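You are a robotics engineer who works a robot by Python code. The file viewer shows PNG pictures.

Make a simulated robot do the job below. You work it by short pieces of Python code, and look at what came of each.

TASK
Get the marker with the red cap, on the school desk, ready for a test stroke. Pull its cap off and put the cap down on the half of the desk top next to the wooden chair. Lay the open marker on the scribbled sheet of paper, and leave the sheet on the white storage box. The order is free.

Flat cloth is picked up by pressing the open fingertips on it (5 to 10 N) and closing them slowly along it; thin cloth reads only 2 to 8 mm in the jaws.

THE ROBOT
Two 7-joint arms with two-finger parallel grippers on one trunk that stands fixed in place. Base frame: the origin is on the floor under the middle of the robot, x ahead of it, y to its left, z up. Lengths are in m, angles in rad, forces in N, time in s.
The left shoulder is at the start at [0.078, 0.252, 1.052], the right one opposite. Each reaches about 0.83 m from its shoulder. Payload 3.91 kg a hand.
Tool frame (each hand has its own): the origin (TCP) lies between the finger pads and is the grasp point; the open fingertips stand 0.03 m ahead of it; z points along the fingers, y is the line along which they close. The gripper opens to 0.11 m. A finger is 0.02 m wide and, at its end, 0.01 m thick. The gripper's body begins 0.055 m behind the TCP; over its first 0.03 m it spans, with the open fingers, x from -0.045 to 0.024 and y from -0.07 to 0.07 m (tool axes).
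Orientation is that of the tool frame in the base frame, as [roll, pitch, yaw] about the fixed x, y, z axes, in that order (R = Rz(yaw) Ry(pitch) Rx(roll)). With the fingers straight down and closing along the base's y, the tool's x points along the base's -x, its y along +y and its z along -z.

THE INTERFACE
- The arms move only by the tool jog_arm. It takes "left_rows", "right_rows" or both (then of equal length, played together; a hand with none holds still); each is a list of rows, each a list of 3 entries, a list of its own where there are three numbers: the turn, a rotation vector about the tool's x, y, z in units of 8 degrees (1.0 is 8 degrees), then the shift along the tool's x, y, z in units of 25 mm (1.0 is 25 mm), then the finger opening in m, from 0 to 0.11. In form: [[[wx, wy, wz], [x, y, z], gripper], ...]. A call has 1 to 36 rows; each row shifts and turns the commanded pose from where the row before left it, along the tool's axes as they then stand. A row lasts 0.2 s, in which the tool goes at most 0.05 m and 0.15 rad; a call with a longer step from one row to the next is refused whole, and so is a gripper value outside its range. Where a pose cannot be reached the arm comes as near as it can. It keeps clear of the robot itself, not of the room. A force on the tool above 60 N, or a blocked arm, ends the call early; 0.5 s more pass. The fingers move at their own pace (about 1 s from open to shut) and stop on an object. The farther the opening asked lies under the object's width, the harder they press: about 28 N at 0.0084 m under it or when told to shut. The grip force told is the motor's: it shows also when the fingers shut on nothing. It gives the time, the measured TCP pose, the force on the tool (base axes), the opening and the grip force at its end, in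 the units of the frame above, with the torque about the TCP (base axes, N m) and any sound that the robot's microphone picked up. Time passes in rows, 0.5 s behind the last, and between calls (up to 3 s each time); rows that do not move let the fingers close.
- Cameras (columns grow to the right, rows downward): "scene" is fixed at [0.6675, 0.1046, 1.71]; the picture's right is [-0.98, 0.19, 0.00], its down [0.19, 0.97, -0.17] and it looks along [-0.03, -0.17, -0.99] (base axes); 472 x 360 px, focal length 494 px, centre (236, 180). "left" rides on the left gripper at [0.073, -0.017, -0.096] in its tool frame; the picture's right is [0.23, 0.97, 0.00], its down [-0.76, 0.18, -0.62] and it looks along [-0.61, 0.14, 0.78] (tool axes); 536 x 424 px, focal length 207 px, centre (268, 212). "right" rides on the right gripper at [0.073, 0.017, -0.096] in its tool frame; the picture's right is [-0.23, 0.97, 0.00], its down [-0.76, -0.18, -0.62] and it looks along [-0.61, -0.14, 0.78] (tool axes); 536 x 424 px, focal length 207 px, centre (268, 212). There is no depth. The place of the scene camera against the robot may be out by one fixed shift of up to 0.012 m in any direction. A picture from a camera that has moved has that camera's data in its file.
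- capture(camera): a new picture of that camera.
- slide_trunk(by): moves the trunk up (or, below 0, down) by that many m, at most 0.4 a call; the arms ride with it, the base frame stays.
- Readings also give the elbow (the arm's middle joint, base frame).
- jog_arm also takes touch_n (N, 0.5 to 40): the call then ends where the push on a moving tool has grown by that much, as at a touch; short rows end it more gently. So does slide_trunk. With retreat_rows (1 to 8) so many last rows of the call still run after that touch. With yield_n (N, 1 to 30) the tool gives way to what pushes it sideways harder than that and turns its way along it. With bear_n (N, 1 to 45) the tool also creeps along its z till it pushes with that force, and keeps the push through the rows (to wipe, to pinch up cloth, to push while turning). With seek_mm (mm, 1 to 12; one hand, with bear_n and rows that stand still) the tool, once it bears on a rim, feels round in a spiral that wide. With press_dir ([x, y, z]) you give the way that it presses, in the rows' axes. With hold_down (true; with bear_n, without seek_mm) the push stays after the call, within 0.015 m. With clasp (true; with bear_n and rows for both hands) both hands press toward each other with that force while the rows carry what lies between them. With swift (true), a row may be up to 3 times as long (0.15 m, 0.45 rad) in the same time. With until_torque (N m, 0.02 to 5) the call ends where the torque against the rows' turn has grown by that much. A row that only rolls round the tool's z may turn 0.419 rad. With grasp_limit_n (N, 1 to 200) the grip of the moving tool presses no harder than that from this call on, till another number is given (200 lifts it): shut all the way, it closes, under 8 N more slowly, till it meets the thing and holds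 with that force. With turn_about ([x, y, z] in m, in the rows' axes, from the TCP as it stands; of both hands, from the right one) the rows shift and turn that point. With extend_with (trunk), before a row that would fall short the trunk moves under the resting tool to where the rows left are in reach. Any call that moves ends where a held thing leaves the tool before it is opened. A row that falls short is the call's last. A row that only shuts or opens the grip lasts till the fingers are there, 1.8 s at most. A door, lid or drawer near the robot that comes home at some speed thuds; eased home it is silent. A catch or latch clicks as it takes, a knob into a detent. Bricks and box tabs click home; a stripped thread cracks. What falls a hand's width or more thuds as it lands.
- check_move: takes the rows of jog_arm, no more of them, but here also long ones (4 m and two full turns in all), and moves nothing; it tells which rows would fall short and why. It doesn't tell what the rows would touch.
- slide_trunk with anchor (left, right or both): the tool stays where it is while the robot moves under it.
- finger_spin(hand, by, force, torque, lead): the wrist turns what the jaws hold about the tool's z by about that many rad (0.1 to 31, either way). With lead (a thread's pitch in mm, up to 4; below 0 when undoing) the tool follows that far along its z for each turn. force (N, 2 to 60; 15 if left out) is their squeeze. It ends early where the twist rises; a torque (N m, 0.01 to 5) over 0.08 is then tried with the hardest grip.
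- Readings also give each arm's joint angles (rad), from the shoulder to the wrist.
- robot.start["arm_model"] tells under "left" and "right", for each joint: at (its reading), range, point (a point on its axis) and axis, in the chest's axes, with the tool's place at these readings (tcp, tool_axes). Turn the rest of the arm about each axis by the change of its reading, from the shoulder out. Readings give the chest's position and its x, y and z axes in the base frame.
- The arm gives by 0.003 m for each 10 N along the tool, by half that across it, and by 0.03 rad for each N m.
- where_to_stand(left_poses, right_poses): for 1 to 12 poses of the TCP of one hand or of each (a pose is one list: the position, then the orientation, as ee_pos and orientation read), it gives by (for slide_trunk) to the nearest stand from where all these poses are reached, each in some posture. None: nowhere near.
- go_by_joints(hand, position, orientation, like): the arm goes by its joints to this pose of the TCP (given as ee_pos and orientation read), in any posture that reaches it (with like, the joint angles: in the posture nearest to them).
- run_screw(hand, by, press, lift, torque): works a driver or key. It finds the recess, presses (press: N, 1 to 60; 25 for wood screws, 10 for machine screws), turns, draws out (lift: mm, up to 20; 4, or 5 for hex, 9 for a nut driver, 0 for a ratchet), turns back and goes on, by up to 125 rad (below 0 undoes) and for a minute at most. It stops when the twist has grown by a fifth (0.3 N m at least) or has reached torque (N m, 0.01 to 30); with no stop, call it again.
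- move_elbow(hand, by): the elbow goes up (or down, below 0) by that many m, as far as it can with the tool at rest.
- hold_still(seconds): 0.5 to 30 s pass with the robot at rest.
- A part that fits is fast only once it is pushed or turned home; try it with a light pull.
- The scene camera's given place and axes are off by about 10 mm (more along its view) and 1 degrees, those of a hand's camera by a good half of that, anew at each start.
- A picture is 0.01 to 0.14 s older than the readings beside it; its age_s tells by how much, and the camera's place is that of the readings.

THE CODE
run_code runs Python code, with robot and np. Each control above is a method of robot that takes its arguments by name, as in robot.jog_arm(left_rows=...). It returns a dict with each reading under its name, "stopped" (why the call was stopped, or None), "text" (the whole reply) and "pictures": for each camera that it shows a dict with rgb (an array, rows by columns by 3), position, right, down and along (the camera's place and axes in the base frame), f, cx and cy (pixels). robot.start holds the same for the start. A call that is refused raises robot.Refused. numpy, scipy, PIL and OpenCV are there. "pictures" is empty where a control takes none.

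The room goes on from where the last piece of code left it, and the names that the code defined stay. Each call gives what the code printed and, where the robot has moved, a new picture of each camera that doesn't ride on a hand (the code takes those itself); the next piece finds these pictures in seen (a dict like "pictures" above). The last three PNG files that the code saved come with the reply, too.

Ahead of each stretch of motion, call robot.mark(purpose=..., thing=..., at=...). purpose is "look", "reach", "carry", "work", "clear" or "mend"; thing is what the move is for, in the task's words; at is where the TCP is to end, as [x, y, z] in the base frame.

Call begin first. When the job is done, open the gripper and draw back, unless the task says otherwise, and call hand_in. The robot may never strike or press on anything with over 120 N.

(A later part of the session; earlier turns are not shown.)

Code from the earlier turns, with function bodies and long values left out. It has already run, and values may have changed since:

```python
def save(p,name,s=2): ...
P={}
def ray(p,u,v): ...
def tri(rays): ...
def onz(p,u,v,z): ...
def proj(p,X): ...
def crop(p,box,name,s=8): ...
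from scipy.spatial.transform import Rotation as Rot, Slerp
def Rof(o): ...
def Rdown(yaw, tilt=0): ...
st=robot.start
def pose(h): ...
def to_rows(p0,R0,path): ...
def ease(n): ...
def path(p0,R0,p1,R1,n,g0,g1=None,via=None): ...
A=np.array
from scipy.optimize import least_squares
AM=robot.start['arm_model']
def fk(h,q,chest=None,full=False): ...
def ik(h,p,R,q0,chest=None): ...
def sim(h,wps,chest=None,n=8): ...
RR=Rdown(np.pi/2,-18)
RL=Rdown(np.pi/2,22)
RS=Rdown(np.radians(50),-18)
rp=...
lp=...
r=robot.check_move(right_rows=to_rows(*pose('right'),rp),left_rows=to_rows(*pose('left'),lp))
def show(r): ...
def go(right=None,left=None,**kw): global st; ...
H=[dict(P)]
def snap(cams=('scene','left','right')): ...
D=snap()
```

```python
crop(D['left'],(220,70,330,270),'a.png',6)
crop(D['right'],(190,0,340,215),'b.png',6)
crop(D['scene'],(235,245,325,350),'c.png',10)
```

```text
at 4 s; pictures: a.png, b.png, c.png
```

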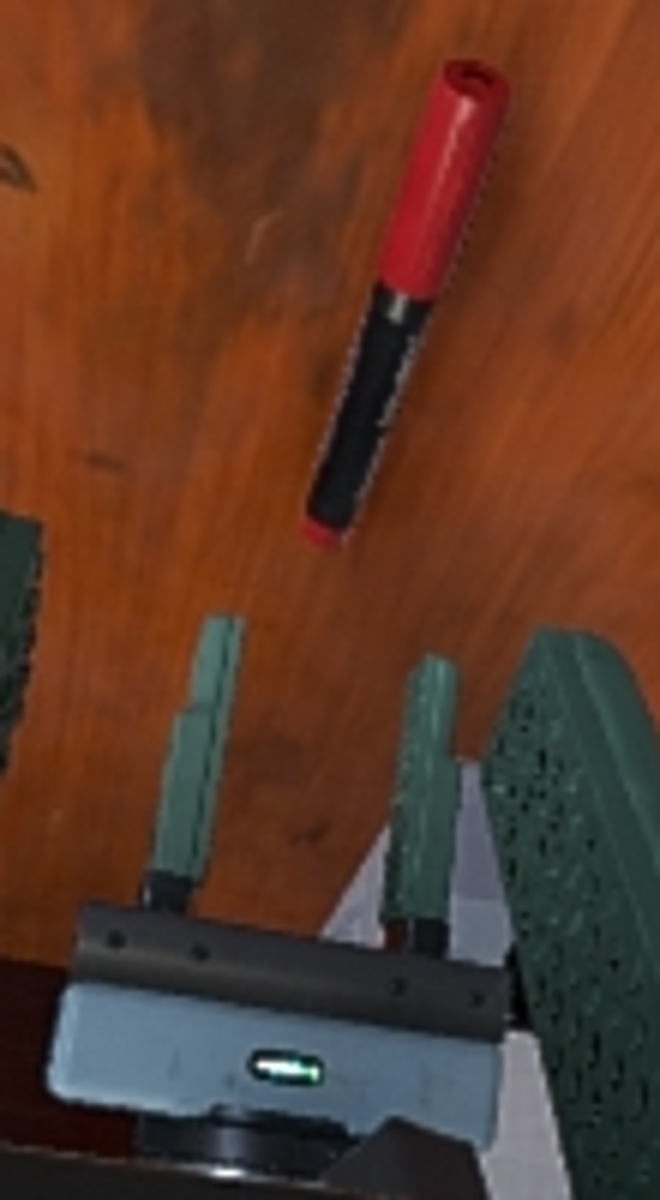

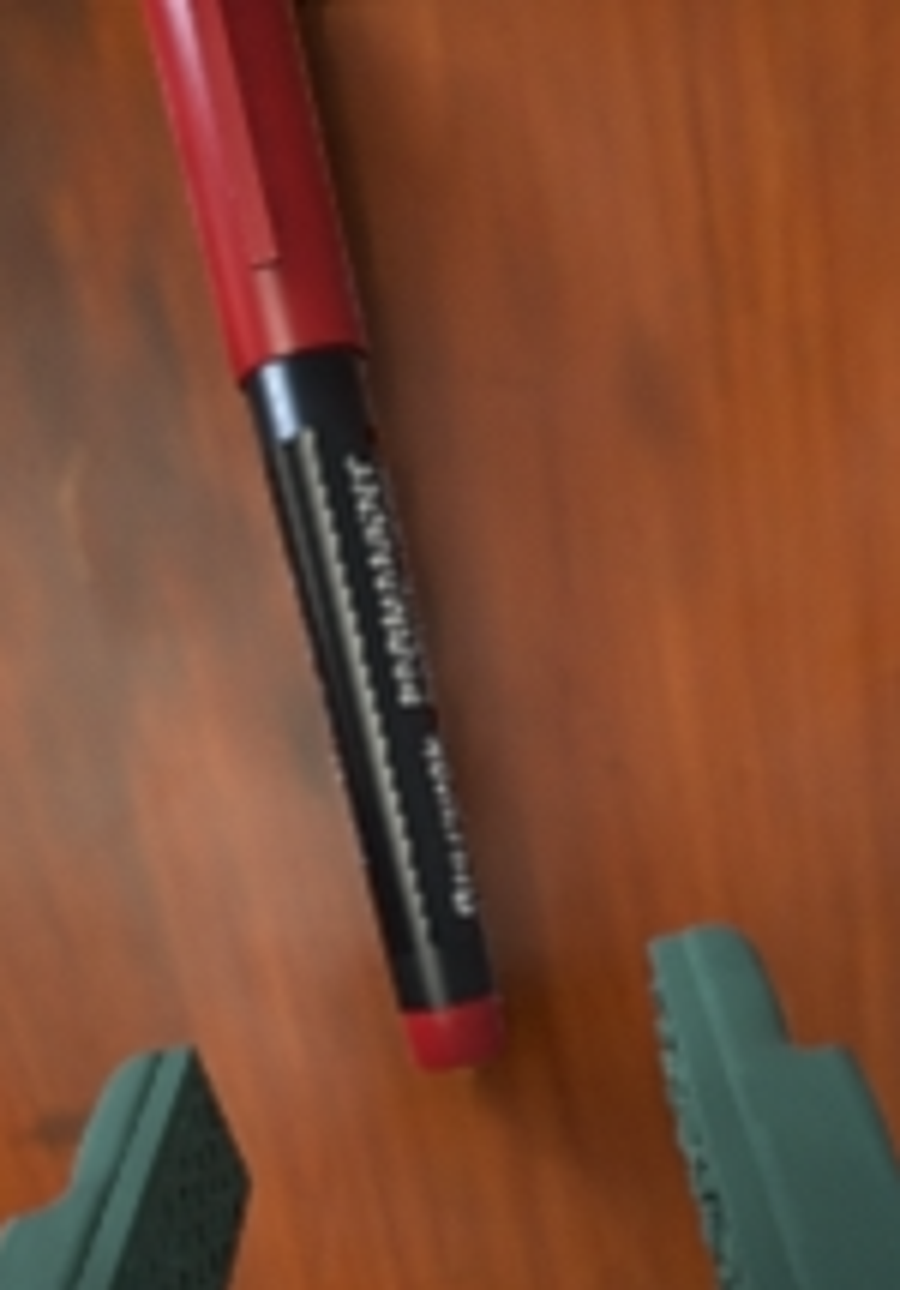

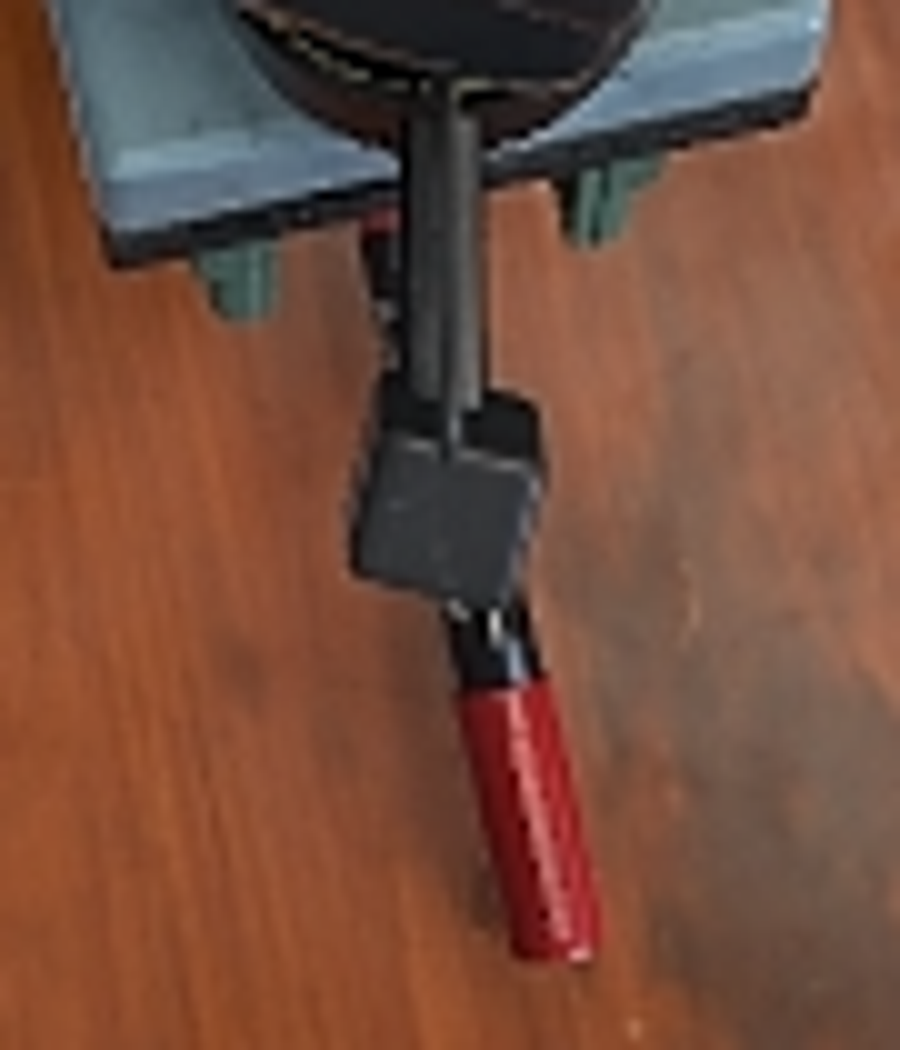

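```python
def z_(o,s): return lambda u,v:(o[0]+u/s,o[1]+v/s)
h2=z_((0,0),2);s3=z_((0,0),3)
sA=z_((240,250),10);rB=z_((385,75),10);lC=z_((200,165),12);l1=z_((220,70),6);r1=z_((190,0),6);s1=z_((235,245),10)
OBS={ # world points: (frame,cam,uv)
'junc':[(0,'scene',sA(455,634)),(0,'right',rB(667,238)),(0,'left',lC(652,322)),(1,'left',l1(405,290)),(1,'right',r1(303,366))],
'ring':[(0,'scene',sA(348,175)),(0,'right',rB(208,343)),(0,'left',lC(198,233)),(1,'left',l1(326,521)),(1,'right',r1(449,1002))],
'capend':[(0,'scene',sA(510,908)),(0,'right',rB(942,172)),(0,'left',lC(905,368)),(1,'left',l1(476,80))],
'knot':[(0,'scene',s3(1010,895)),(0,'left',h2(523,295)),(0,'right',h2(921,69)),(1,'left',h2(441,194)),(1,'right',h2(276,205))],
'knot2':[(0,'scene',sA(700,50)),(0,'left',h2(431,303)),(0,'right',h2(806,141)),(1,'left',l1(103,461))],
'scratch':[(0,'scene',s3(629,742)),(1,'right',h2(772,405))],
'scr2':[(0,'scene',sA(643,553)),(1,'left',l1(256,232)),(1,'right',r1(68,500))],
'spot':[(0,'scene',sA(190,612)),(1,'left',l1(556,332)),(1,'right',r1(655,395))],
'deskNL':[(0,'scene',s3(1075,1063)),(0,'left',h2(625,301)),(0,'right',h2(1064,9))],
'deskNR':[(0,'scene',s3(876,177)),(0,'right',h2(402,188))],
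'sheetNR':[(0,'scene',s3(617,135)),(0,'right',h2(439,395))],
'sheetFL':[(0,'scene',s3(329,712)),(1,'left',h2(752,511))],
}
DESK=['knot','knot2','scratch','scr2','spot','deskNL','deskNR']
# points on a hand: (frame,cam,hand,kind,sign,uv)
TO=[(0,'right','right','tip',-1,h2(364,367)),(0,'right','right','tip',1,h2(695,292)),(1,'right','right','tip',-1,r1(192,1046)),(1,'right','right','tip',1,r1(649,940)),
(0,'left','left','tip',-1,h2(350,293)),(0,'left','left','tip',1,h2(704,368)),(1,'left','left','tip',-1,l1(42,520)),(1,'left','left','tip',1,l1(535,629)),
(1,'left','right','tip',-1,l1(246,618)),(1,'left','right','tip',1,l1(420,654)),(1,'scene','right','tip',1,s1(275,315)),(1,'scene','right','tip',-1,s1(572,252))]
for k,sg,a,b,c in [('so',-1,(178,605),(109,552),(115,940)),('si',-1,(302,587),(341,578),(200,953)),('si',1,(666,535),(783,627),(398,986)),('so',1,(848,509),(929,644),(477,998))]:
    TO+=[(1,'right','right',k,sg,h2(*a)),(1,'left','left',k,sg,h2(*b)),(1,'left','right',k,sg,l1(*c))]
def corr(p,e):
    B=A([p['right'],p['down'],p['along']]).T;B2=B@Rot.from_rotvec(e[3:6]).as_matrix()
    return {**p,'position':p['position']+B@e[:3],'right':B2[:,0],'down':B2[:,1],'along':B2[:,2]}
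CI={'scene':0,'left':1,'right':2}
def BA():
    global E,W,TP,ZD
    names=list(OBS)
    x0=np.r_[np.zeros(18),[.008,.03,.023,-.065,.05,.03],.76,np.concatenate([tri([ray(H[f][c],*uv) for f,c,uv in OBS[n]])[0] for n in names])]
    def res(x):
        E=x[:18].reshape(3,6);t=x[18:24];zd=x[24];W=dict(zip(names,x[25:].reshape(-1,3)));r=[]
        for n in names:
            for f,c,uv in OBS[n]: r+=list((proj(corr(H[f][c],E[CI[c]]),W[n])-uv)/0.6)
        for f,c,h,k,sg,uv in TO:
            s=H[f]['st'];g=s[h+'_finger_gap']
            q={'tip':[t[0],sg*g/2,t[1]],'so':[t[2],sg*t[4],t[3]],'si':[t[2],sg*t[5],t[3]]}[k]
            X=A(s[h+'_ee_pos'])+Rof(s[h+'_orientation'])@q
            r+=list((proj(corr(H[f][c],E[CI[c]]),X)-uv)/0.6)
        r+=[(W[n][2]-zd)/.0005 for n in DESK]
        r+=list(E[0]/[.012,.012,.018,.017,.017,.017])+list(E[1]/([.005]*3+[.01]*3))+list(E[2]/([.005]*3+[.01]*3))+[(t[0]-.009)/.002,(t[1]-.03)/.002]
        return A(r)
    s=least_squares(res,x0,loss='soft_l1',x_scale=0.01);x=s.x
    sd=np.sqrt(np.diag(np.linalg.inv(s.jac.T@s.jac)))
    E=x[:18].reshape(3,6);TP=x[18:24];ZD=x[24];W=dict(zip(names,x[25:].reshape(-1,3)))
    print('rms',np.sqrt(np.mean(s.fun**2)),'max',abs(s.fun).max(),abs(s.fun).argmax());print(E.round(4));print('tool',TP.round(4),'desk',ZD.round(4),sd[24].round(4))
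    for i,n in enumerate(names): print(n,W[n].round(4),sd[25+3*i:28+3*i].round(4))
BA()
def cam(f,c): return corr(H[f][c],E[CI[c]])
```

```text
rms 0.8923110332560245 max 5.233624544379628 90
[[ 0.0149  0.0011  0.0109  0.005   0.0127  0.0107]
 [-0.0007  0.001   0.0103 -0.0076  0.0068  0.0042]
 [ 0.0042  0.0013  0.0037 -0.0146  0.0009  0.0082]]
tool [ 0.0105  0.0266  0.0244 -0.0645  0.0444  0.0243] desk 0.7826 0.0014
junc [0.5742 0.2042 0.7965] [0.0006 0.0008 0.0017]
ring [0.5745 0.1231 0.7954] [0.0005 0.0008 0.002 ]
capend [0.5742 0.2537 0.7952] [0.0006 0.0009 0.0017]
knot [0.4754 0.2003 0.7825] [0.0006 0.0007 0.0014]
knot2 [0.506  0.1137 0.7826] [0.0007 0.0007 0.0015]
scratch [0.6817 0.063  0.7825] [0.0008 0.0009 0.0015]
scr2 [0.5365 0.2004 0.7828] [0.0005 0.0008 0.0015]
spot [0.6182 0.1934 0.7827] [0.0005 0.0008 0.0014]
deskNL [0.4617 0.3002 0.7824] [0.001  0.0014 0.0015]
deskNR [ 0.4538 -0.2651  0.7826] [0.0014 0.0013 0.0015]
sheetNR [ 0.6193 -0.2705  0.9034] [0.0019 0.0019 0.0039]
sheetFL [0.8306 0.0217 0.9102] [0.0014 0.0019 0.0024]
at 4 s; pictures: none, as the robot has not moved
```

```python
robot.mark(purpose='reach',thing='marker with the red cap',at=[.5745,.138,.814])
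p0,R0=pose('right')
pa=path(p0,R0,[.5745,.136,.828],RR,4,.05,.04)
go(right=pa)
p0,R0=pose('right')
go(right=[(A([.5745,.138,z]),RR,.04) for z in np.arange(.825,.803,-.003)],touch_n=2.5)
D=snap(('left','right'))
```

```text
stopped None
time: 5.5
left_ee_pos: [0.5407, 0.3002, 1.0094]
left_orientation: [-3.138, 0.385, 1.574]
left_ft_force: [0.0, -0.4, -0.3]
left_torque: [0.01, -0.01, 0.03]
left_finger_gap: 0.0498
left_grasp_force: 0.0
left_joint angles: [2.189, 0.963, -1.225, 1.564, 1.911, -1.719, -0.876]
left_elbow: [0.2904, 0.5081, 1.0701]
right_ee_pos: [0.5742, 0.1355, 0.8266]
right_orientation: [3.139, -0.313, 1.567]
right_ft_force: [-0.5, 0.2, -0.4]
right_torque: [0.0, 0.0, 0.02]
right_finger_gap: 0.0389
right_grasp_force: 0.0
right_joint angles: [2.164, -0.133, -1.77, 0.962, -1.285, 1.141, -0.529]
right_elbow: [0.4077, -0.1786, 1.0517]
right joints allow a turn about the tool's z of: [3.665, -2.443]
stopped stopped in row 7 (right hand): the force on the tool changed by as much as was asked; the commanded pose now lies on the row's line, as far along as the tool got
time: 7.5
left_ee_pos: [0.5405, 0.3002, 1.0094]
left_orientation: [-3.138, 0.385, 1.574]
left_ft_force: [0.1, 0.0, 0.7]
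left_torque: [-0.03, 0.01, 0.03]
left_finger_gap: 0.0498
left_grasp_force: 0.0
left_joint angles: [2.189, 0.963, -1.225, 1.564, 1.911, -1.719, -0.876]
left_elbow: [0.2932, 0.5059, 1.0705]
right_ee_pos: [0.5745, 0.1386, 0.8122]
right_orientation: [3.139, -0.315, 1.575]
right_ft_force: [0.8, 0.0, 0.0]
right_torque: [0.04, 0.01, 0.02]
right_finger_gap: 0.0389
right_grasp_force: 0.0
right_joint angles: [2.133, -0.161, -1.775, 0.915, -1.292, 1.131, -0.559]
right_elbow: [0.4, -0.1702, 1.0406]
right joints allow a turn about the tool's z of: [3.665, -2.443]
stopped in row 7 (right hand): the force on the tool changed by as much as was asked; the commanded pose now lies on the row's line, as far along as the tool got
at 8 s; pictures: scene, left.png, right.png
```

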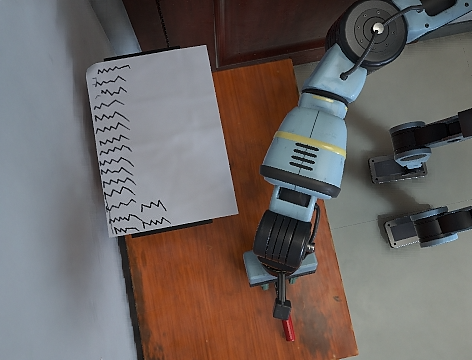

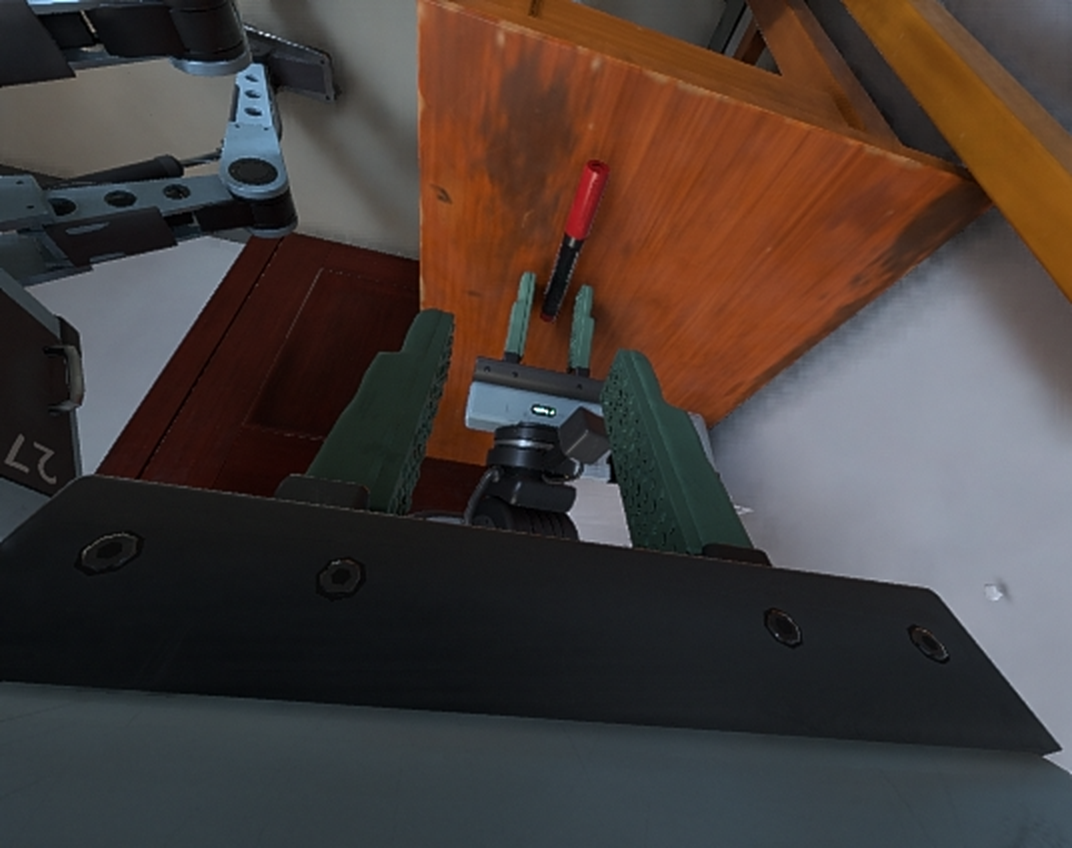

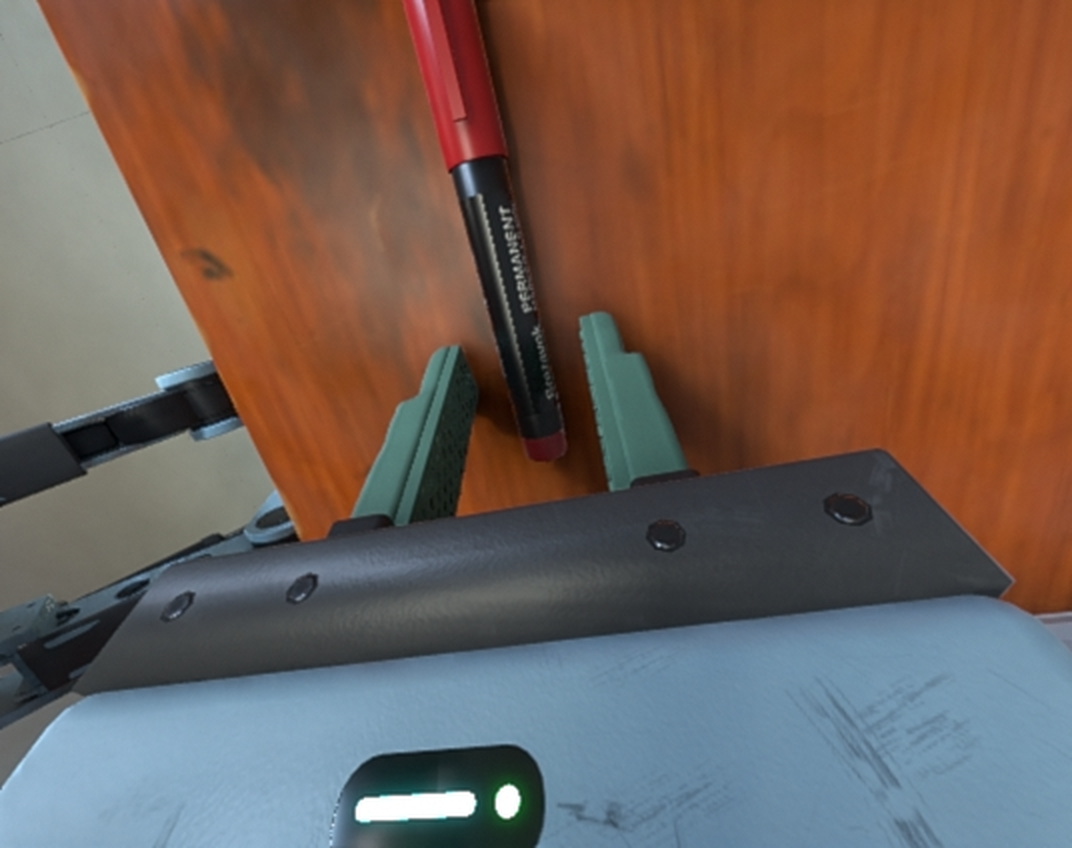

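```python
p0,R0=pose('right');pg=p0+[0,0,.0005]
go(right=[(pg,R0,.025),(pg,R0,0.0),(pg,R0,0.0)])
D=snap(('left','right'));GR=pose('right')
```

```text
stopped None
time: 8.8
left_ee_pos: [0.5407, 0.3002, 1.0094]
left_orientation: [-3.138, 0.385, 1.574]
left_ft_force: [-0.2, 0.9, 0.3]
left_mean force: [-0.26, 0.23, 0.11]
left_torque: [0.02, 0.04, 0.0]
left_finger_gap: 0.0498
left_grasp_force: 0.0
left_joint angles: [2.189, 0.963, -1.225, 1.564, 1.911, -1.719, -0.876]
left_elbow: [0.2918, 0.5081, 1.0716]
right_ee_pos: [0.5745, 0.1386, 0.8122]
right_orientation: [3.139, -0.315, 1.575]
right_ft_force: [-0.2, -0.7, 0.2]
right_mean force: [-0.33, -0.27, 0.17]
right_torque: [0.03, -0.06, -0.01]
right_finger_gap: 0.0145
right_grasp_force: 28.0
right_joint angles: [2.133, -0.159, -1.775, 0.916, -1.292, 1.131, -0.559]
right_elbow: [0.4028, -0.1715, 1.0422]
right joints allow a turn about the tool's z of: [3.665, -2.443]
at 9 s; pictures: scene, left.png, right.png
```

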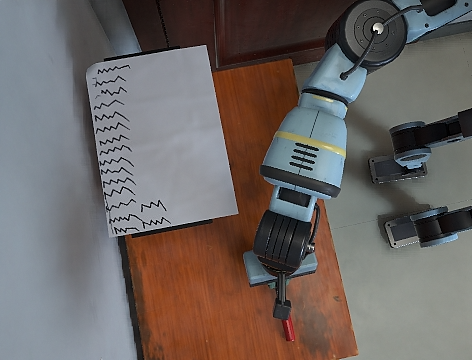

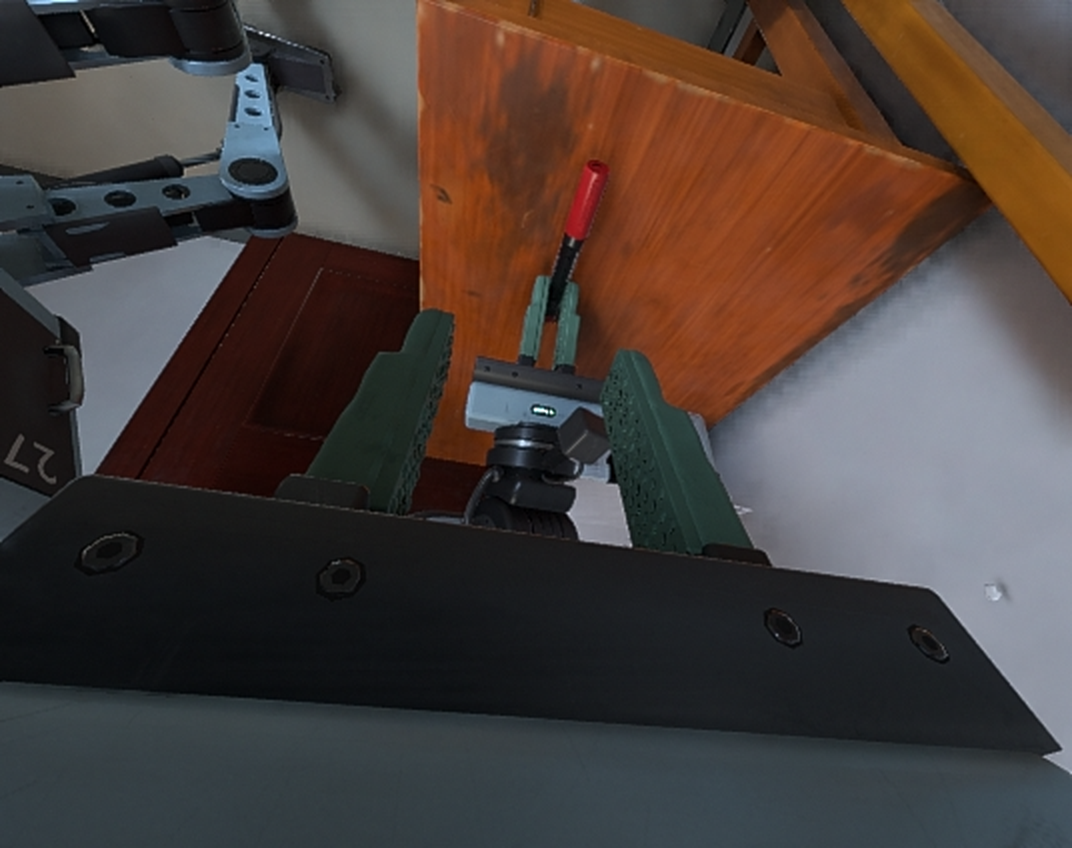

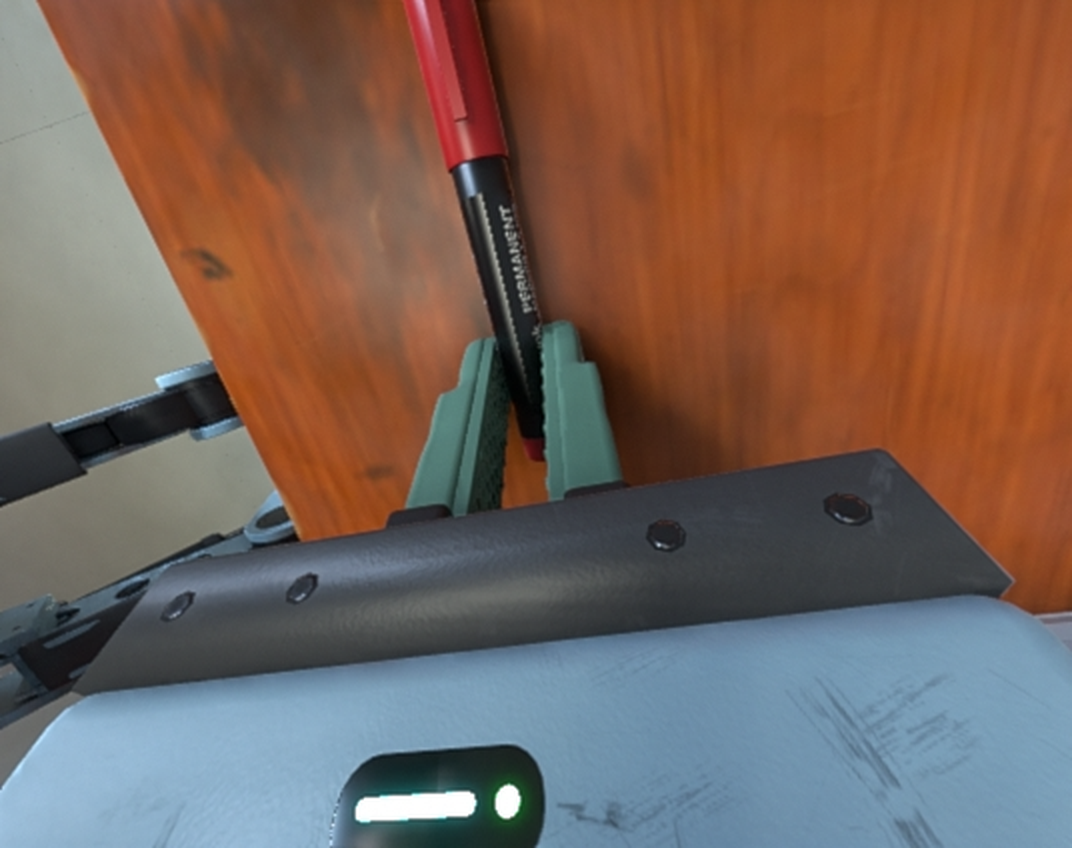

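```python
PR=A([.565,.08,.93]);PL=PR+[0,.100,.001]
pre=PL-RL[:,2]*.045
ra=path(*pose('right'),PR,RR,10,0,via=[[.572,.135,.90]]);la=path(*pose('left'),pre,RL,10,.05,.042,via=[[.56,.26,1.01]])
print(robot.check_move(right_rows=to_rows(*pose('right'),ra+[ra[-1]]),left_rows=to_rows(*pose('left'),la+[(PL,RL,.04)]))['text'])
robot.mark(purpose='reach',thing='red cap of the marker',at=PL.tolist())
go(right=ra,left=la)
D=snap()
```

```text
every row is in reach
stopped None
time: 11.2
left_ee_pos: [0.5658, 0.1973, 0.9712]
left_orientation: [-3.138, 0.385, 1.574]
left_ft_force: [-0.4, 0.5, -0.6]
left_torque: [-0.02, 0.0, -0.02]
left_finger_gap: 0.044
left_grasp_force: 0.0
left_joint angles: [2.143, 0.754, -1.276, 1.56, 1.829, -1.583, -0.723]
left_elbow: [0.3424, 0.4605, 1.0567]
right_ee_pos: [0.5662, 0.081, 0.9326]
right_orientation: [-3.137, -0.315, 1.57]
right_ft_force: [-1.3, 0.5, 0.3]
right_torque: [0.02, 0.0, -0.04]
right_finger_gap: 0.0145
right_grasp_force: 27.9
right_joint angles: [2.332, 0.063, -1.67, 1.199, -1.22, 1.278, -0.471]
right_elbow: [0.4097, -0.2421, 1.1103]
left joints allow a turn about the tool's z of: [2.269, -3.84]
right joints allow a turn about the tool's z of: [3.84, -2.443]
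at 11 s; pictures: scene, scene.png, left.png, right.png
```

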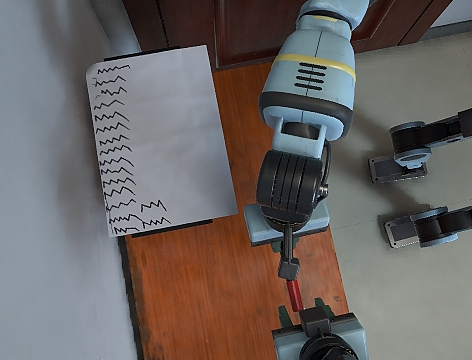

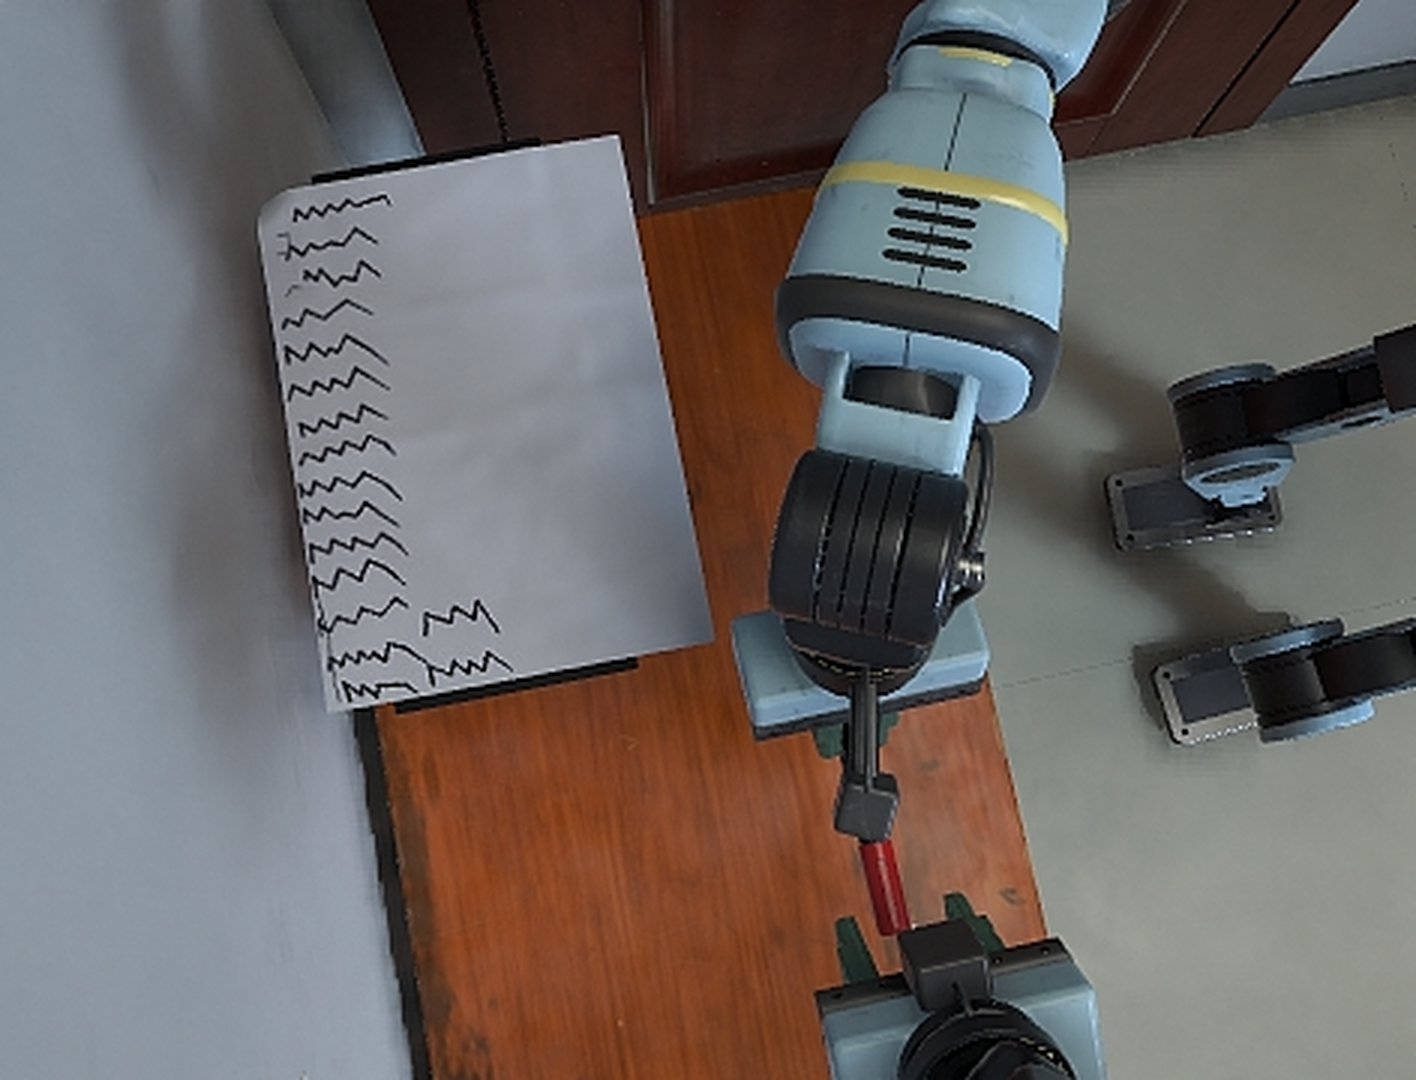

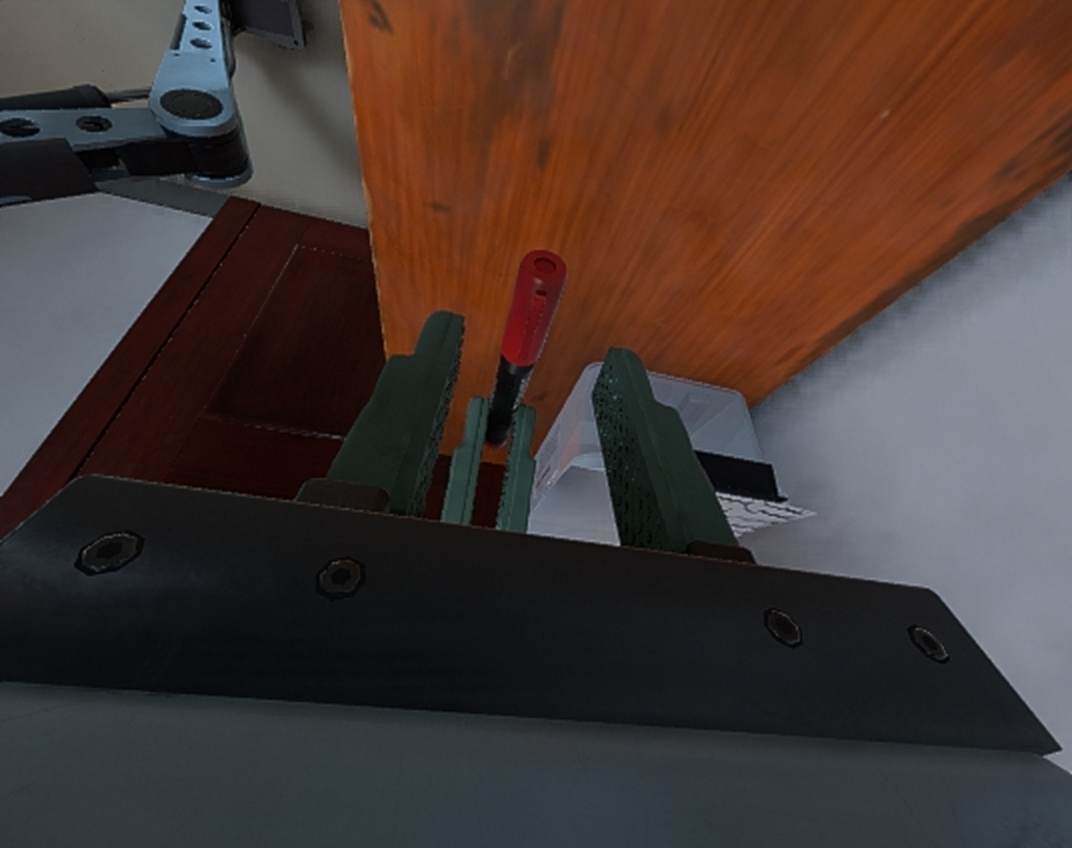

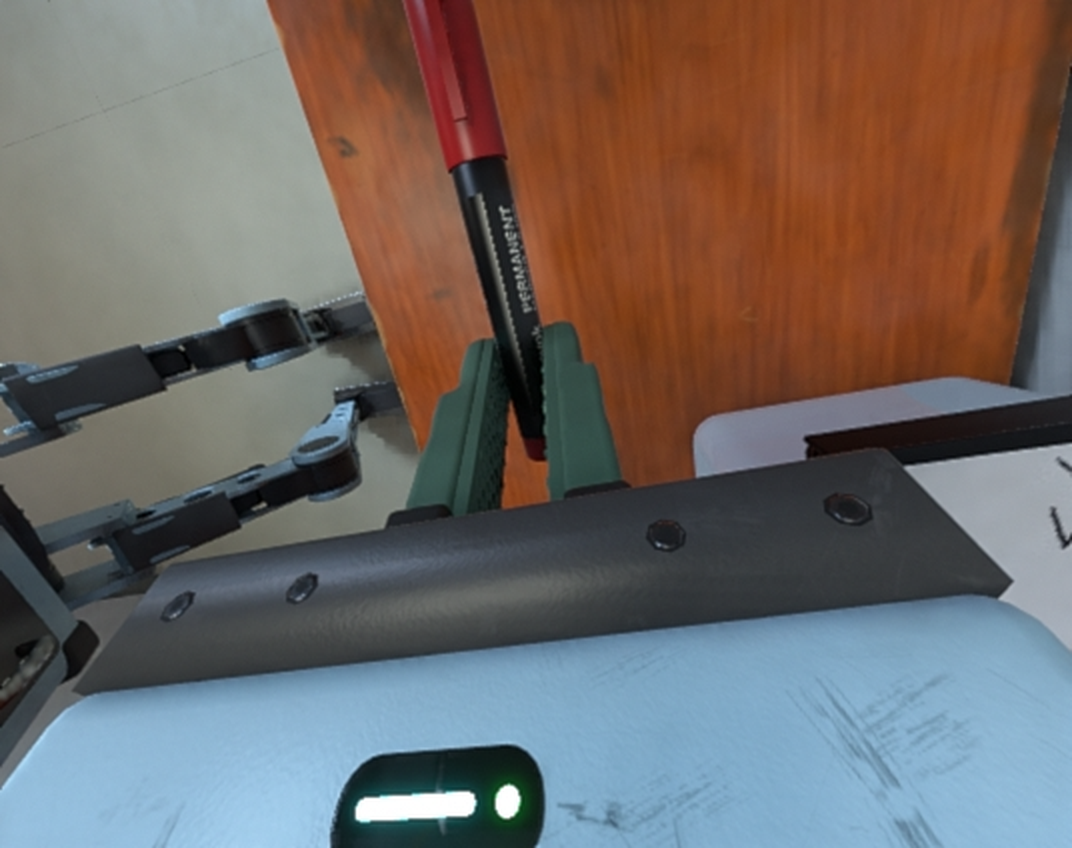

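```python
f=len(H)-1
pr=pose('right')[0]
print('capend tri',tri([ray(cam(f,'left'),*h2(545,265)),ray(cam(f,'scene'),*s3(895,931))]), 'on z',onz(cam(f,'left'),*h2(545,265),pr[2]-.021))
print('junc',tri([ray(cam(f,'left'),*h2(517,365)),ray(cam(f,'right'),*h2(478,159))]))
print('sheetFL',tri([ray(cam(f,'left'),*h2(817,514)),ray(cam(f,'scene'),*s3(329,712))]))
print('scr',tri([ray(cam(f,'right'),*h2(1052,508)),ray(cam(f,'scene'),*s3(498,632))]))
print('scr',tri([ray(cam(f,'right'),*h2(1057,458)),ray(cam(f,'scene'),*s3(511,671))]))
```

```text
capend tri (array([0.56421901, 0.1923062 , 0.91028215]), [0.001, 0.001]) on z [0.56505725 0.19370882 0.9116    ]
junc (array([0.56535915, 0.14516171, 0.91851554]), [0.0005, 0.0005])
sheetFL (array([0.83067094, 0.02151373, 0.90988397]), [0.0005, 0.0005])
scr (array([ 0.73682477, -0.00300505,  0.90306463]), [0.0001, 0.0001])
scr (array([0.73345776, 0.01885003, 0.90416919]), [0.0005, 0.0005])
at 11 s; pictures: none, as the robot has not moved
```

```python
PL=A([.5657,.1795,.9335])
robot.mark(purpose='reach',thing='red cap of the marker',at=PL.tolist())
go(left=path(*pose('left'),PL,RL,6,.042,.034))
d=pose('left')[0]-pose('right')[0];print('rel',d)
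if abs(d[0])<.002 and -.0015<d[2]<.0025:
    r=robot.jog_arm(left_rows=[[[0,0,0],[0,0,0],g] for g in (0,0,0)]);st={**st,**r};show(r)
D=snap(('left','right'))
```

```text
stopped None
time: 12.9
left_ee_pos: [0.5646, 0.1802, 0.934]
left_orientation: [3.136, 0.384, 1.562]
left_ft_force: [-0.1, 0.1, -0.5]
left_torque: [0.0, 0.01, 0.01]
left_finger_gap: 0.0351
left_grasp_force: 0.1
left_joint angles: [2.075, 0.738, -1.29, 1.599, 1.773, -1.511, -0.71]
left_elbow: [0.3436, 0.456, 1.036]
right_ee_pos: [0.5663, 0.0809, 0.9324]
right_orientation: [-3.137, -0.313, 1.572]
right_ft_force: [1.0, 0.4, 0.4]
right_torque: [-0.02, 0.01, 0.01]
right_finger_gap: 0.0145
right_grasp_force: 28.3
right_joint angles: [2.332, 0.063, -1.67, 1.199, -1.22, 1.278, -0.471]
right_elbow: [0.4097, -0.2421, 1.1103]
left joints allow a turn about the tool's z of: [2.269, -3.84]
rel [-0.0017  0.0993  0.0016]
stopped None
time: 13.8
left_ee_pos: [0.5647, 0.1803, 0.9339]
left_orientation: [3.136, 0.384, 1.56]
left_ft_force: [0.5, -0.2, -0.1]
left_mean force: [0.35, 0.22, -0.18]
left_torque: [0.01, 0.01, -0.05]
left_finger_gap: 0.0167
left_grasp_force: 27.8
left_joint angles: [2.075, 0.738, -1.29, 1.597, 1.773, -1.511, -0.712]
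left_elbow: [0.3436, 0.456, 1.036]
right_ee_pos: [0.5659, 0.0809, 0.9324]
right_orientation: [-3.135, -0.314, 1.569]
right_ft_force: [-0.5, -0.1, 0.2]
right_mean force: [-0.46, -0.08, -0.09]
right_torque: [0.03, -0.01, 0.13]
right_finger_gap: 0.0145
right_grasp_force: 28.1
right_joint angles: [2.334, 0.065, -1.672, 1.201, -1.222, 1.276, -0.466]
right_elbow: [0.4097, -0.2421, 1.1103]
left joints allow a turn about the tool's z of: [2.269, -3.84]
at 14 s; pictures: scene, left.png, right.png
```

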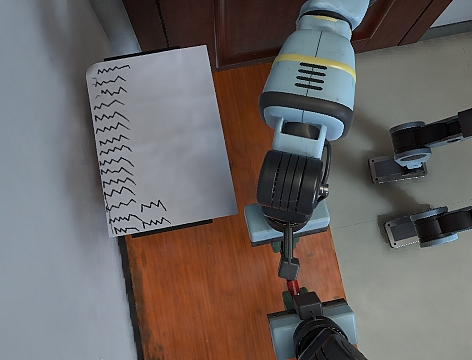

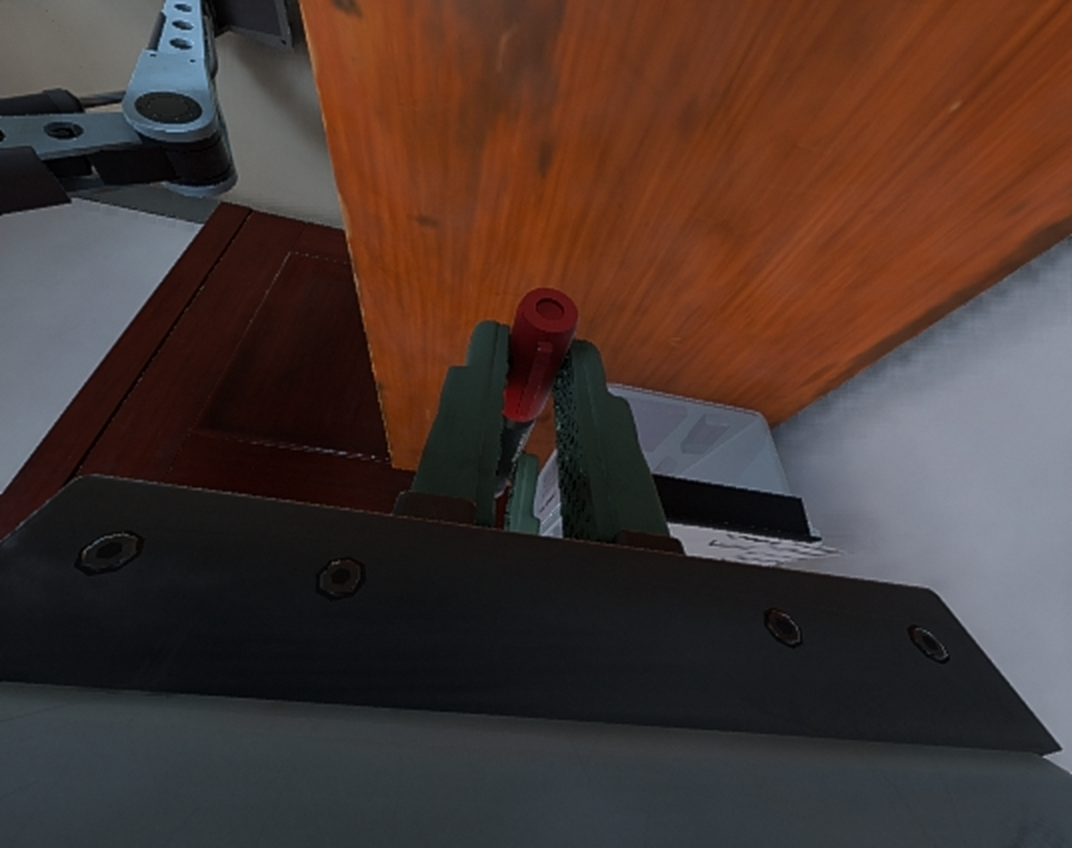

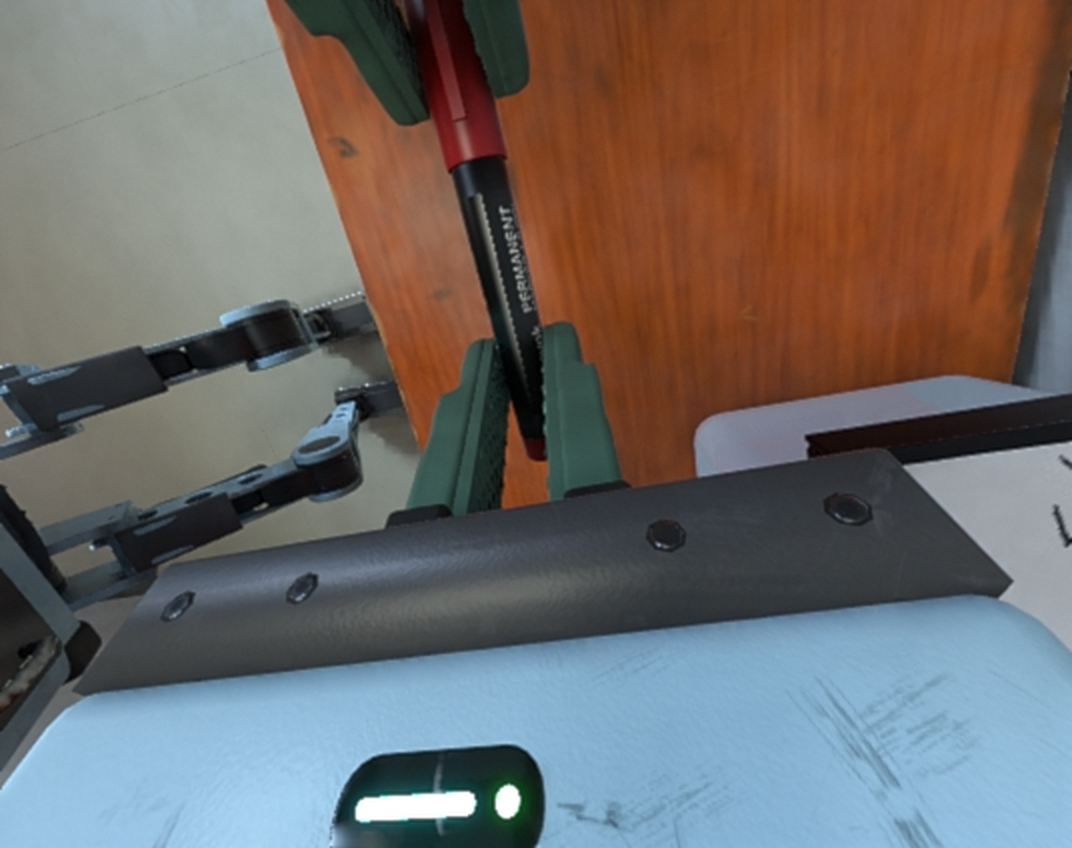

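```python
pl,Rl=pose('left');pr,Rr=pose('right')
ds=np.cumsum([.001,.0015,.002,.002,.002,.002,.003,.004,.005,.005,.003])
robot.mark(purpose='work',thing='pull the red cap off the marker',at=(pl+[0,ds[-1],0]).tolist())
go(left=[(pl+[0,d,0],Rl,0) for d in ds],right=[(pr-[0,d,0],Rr,0) for d in ds])
D=snap()
```

```text
stopped None
time: 16.3
left_ee_pos: [0.5656, 0.2102, 0.9342]
left_orientation: [3.136, 0.384, 1.562]
left_ft_force: [-0.1, -0.3, 0.0]
left_torque: [0.03, 0.03, -0.03]
left_finger_gap: 0.0167
left_grasp_force: 27.7
left_joint angles: [2.063, 0.798, -1.271, 1.593, 1.785, -1.534, -0.77]
left_elbow: [0.3338, 0.472, 1.0359]
right_ee_pos: [0.5648, 0.0491, 0.9319]
right_orientation: [-3.137, -0.315, 1.564]
right_ft_force: [0.8, -0.4, -0.5]
right_torque: [0.01, 0.02, 0.06]
right_finger_gap: 0.0145
right_grasp_force: 27.5
right_joint angles: [2.335, 0.157, -1.672, 1.292, -1.229, 1.274, -0.464]
right_elbow: [0.4072, -0.2739, 1.112]
left joints allow a turn about the tool's z of: [2.269, -3.84]
right joints allow a turn about the tool's z of: [4.014, -2.443]
heard: pop
at 16 s; pictures: scene, scene.png, left.png, right.png
```

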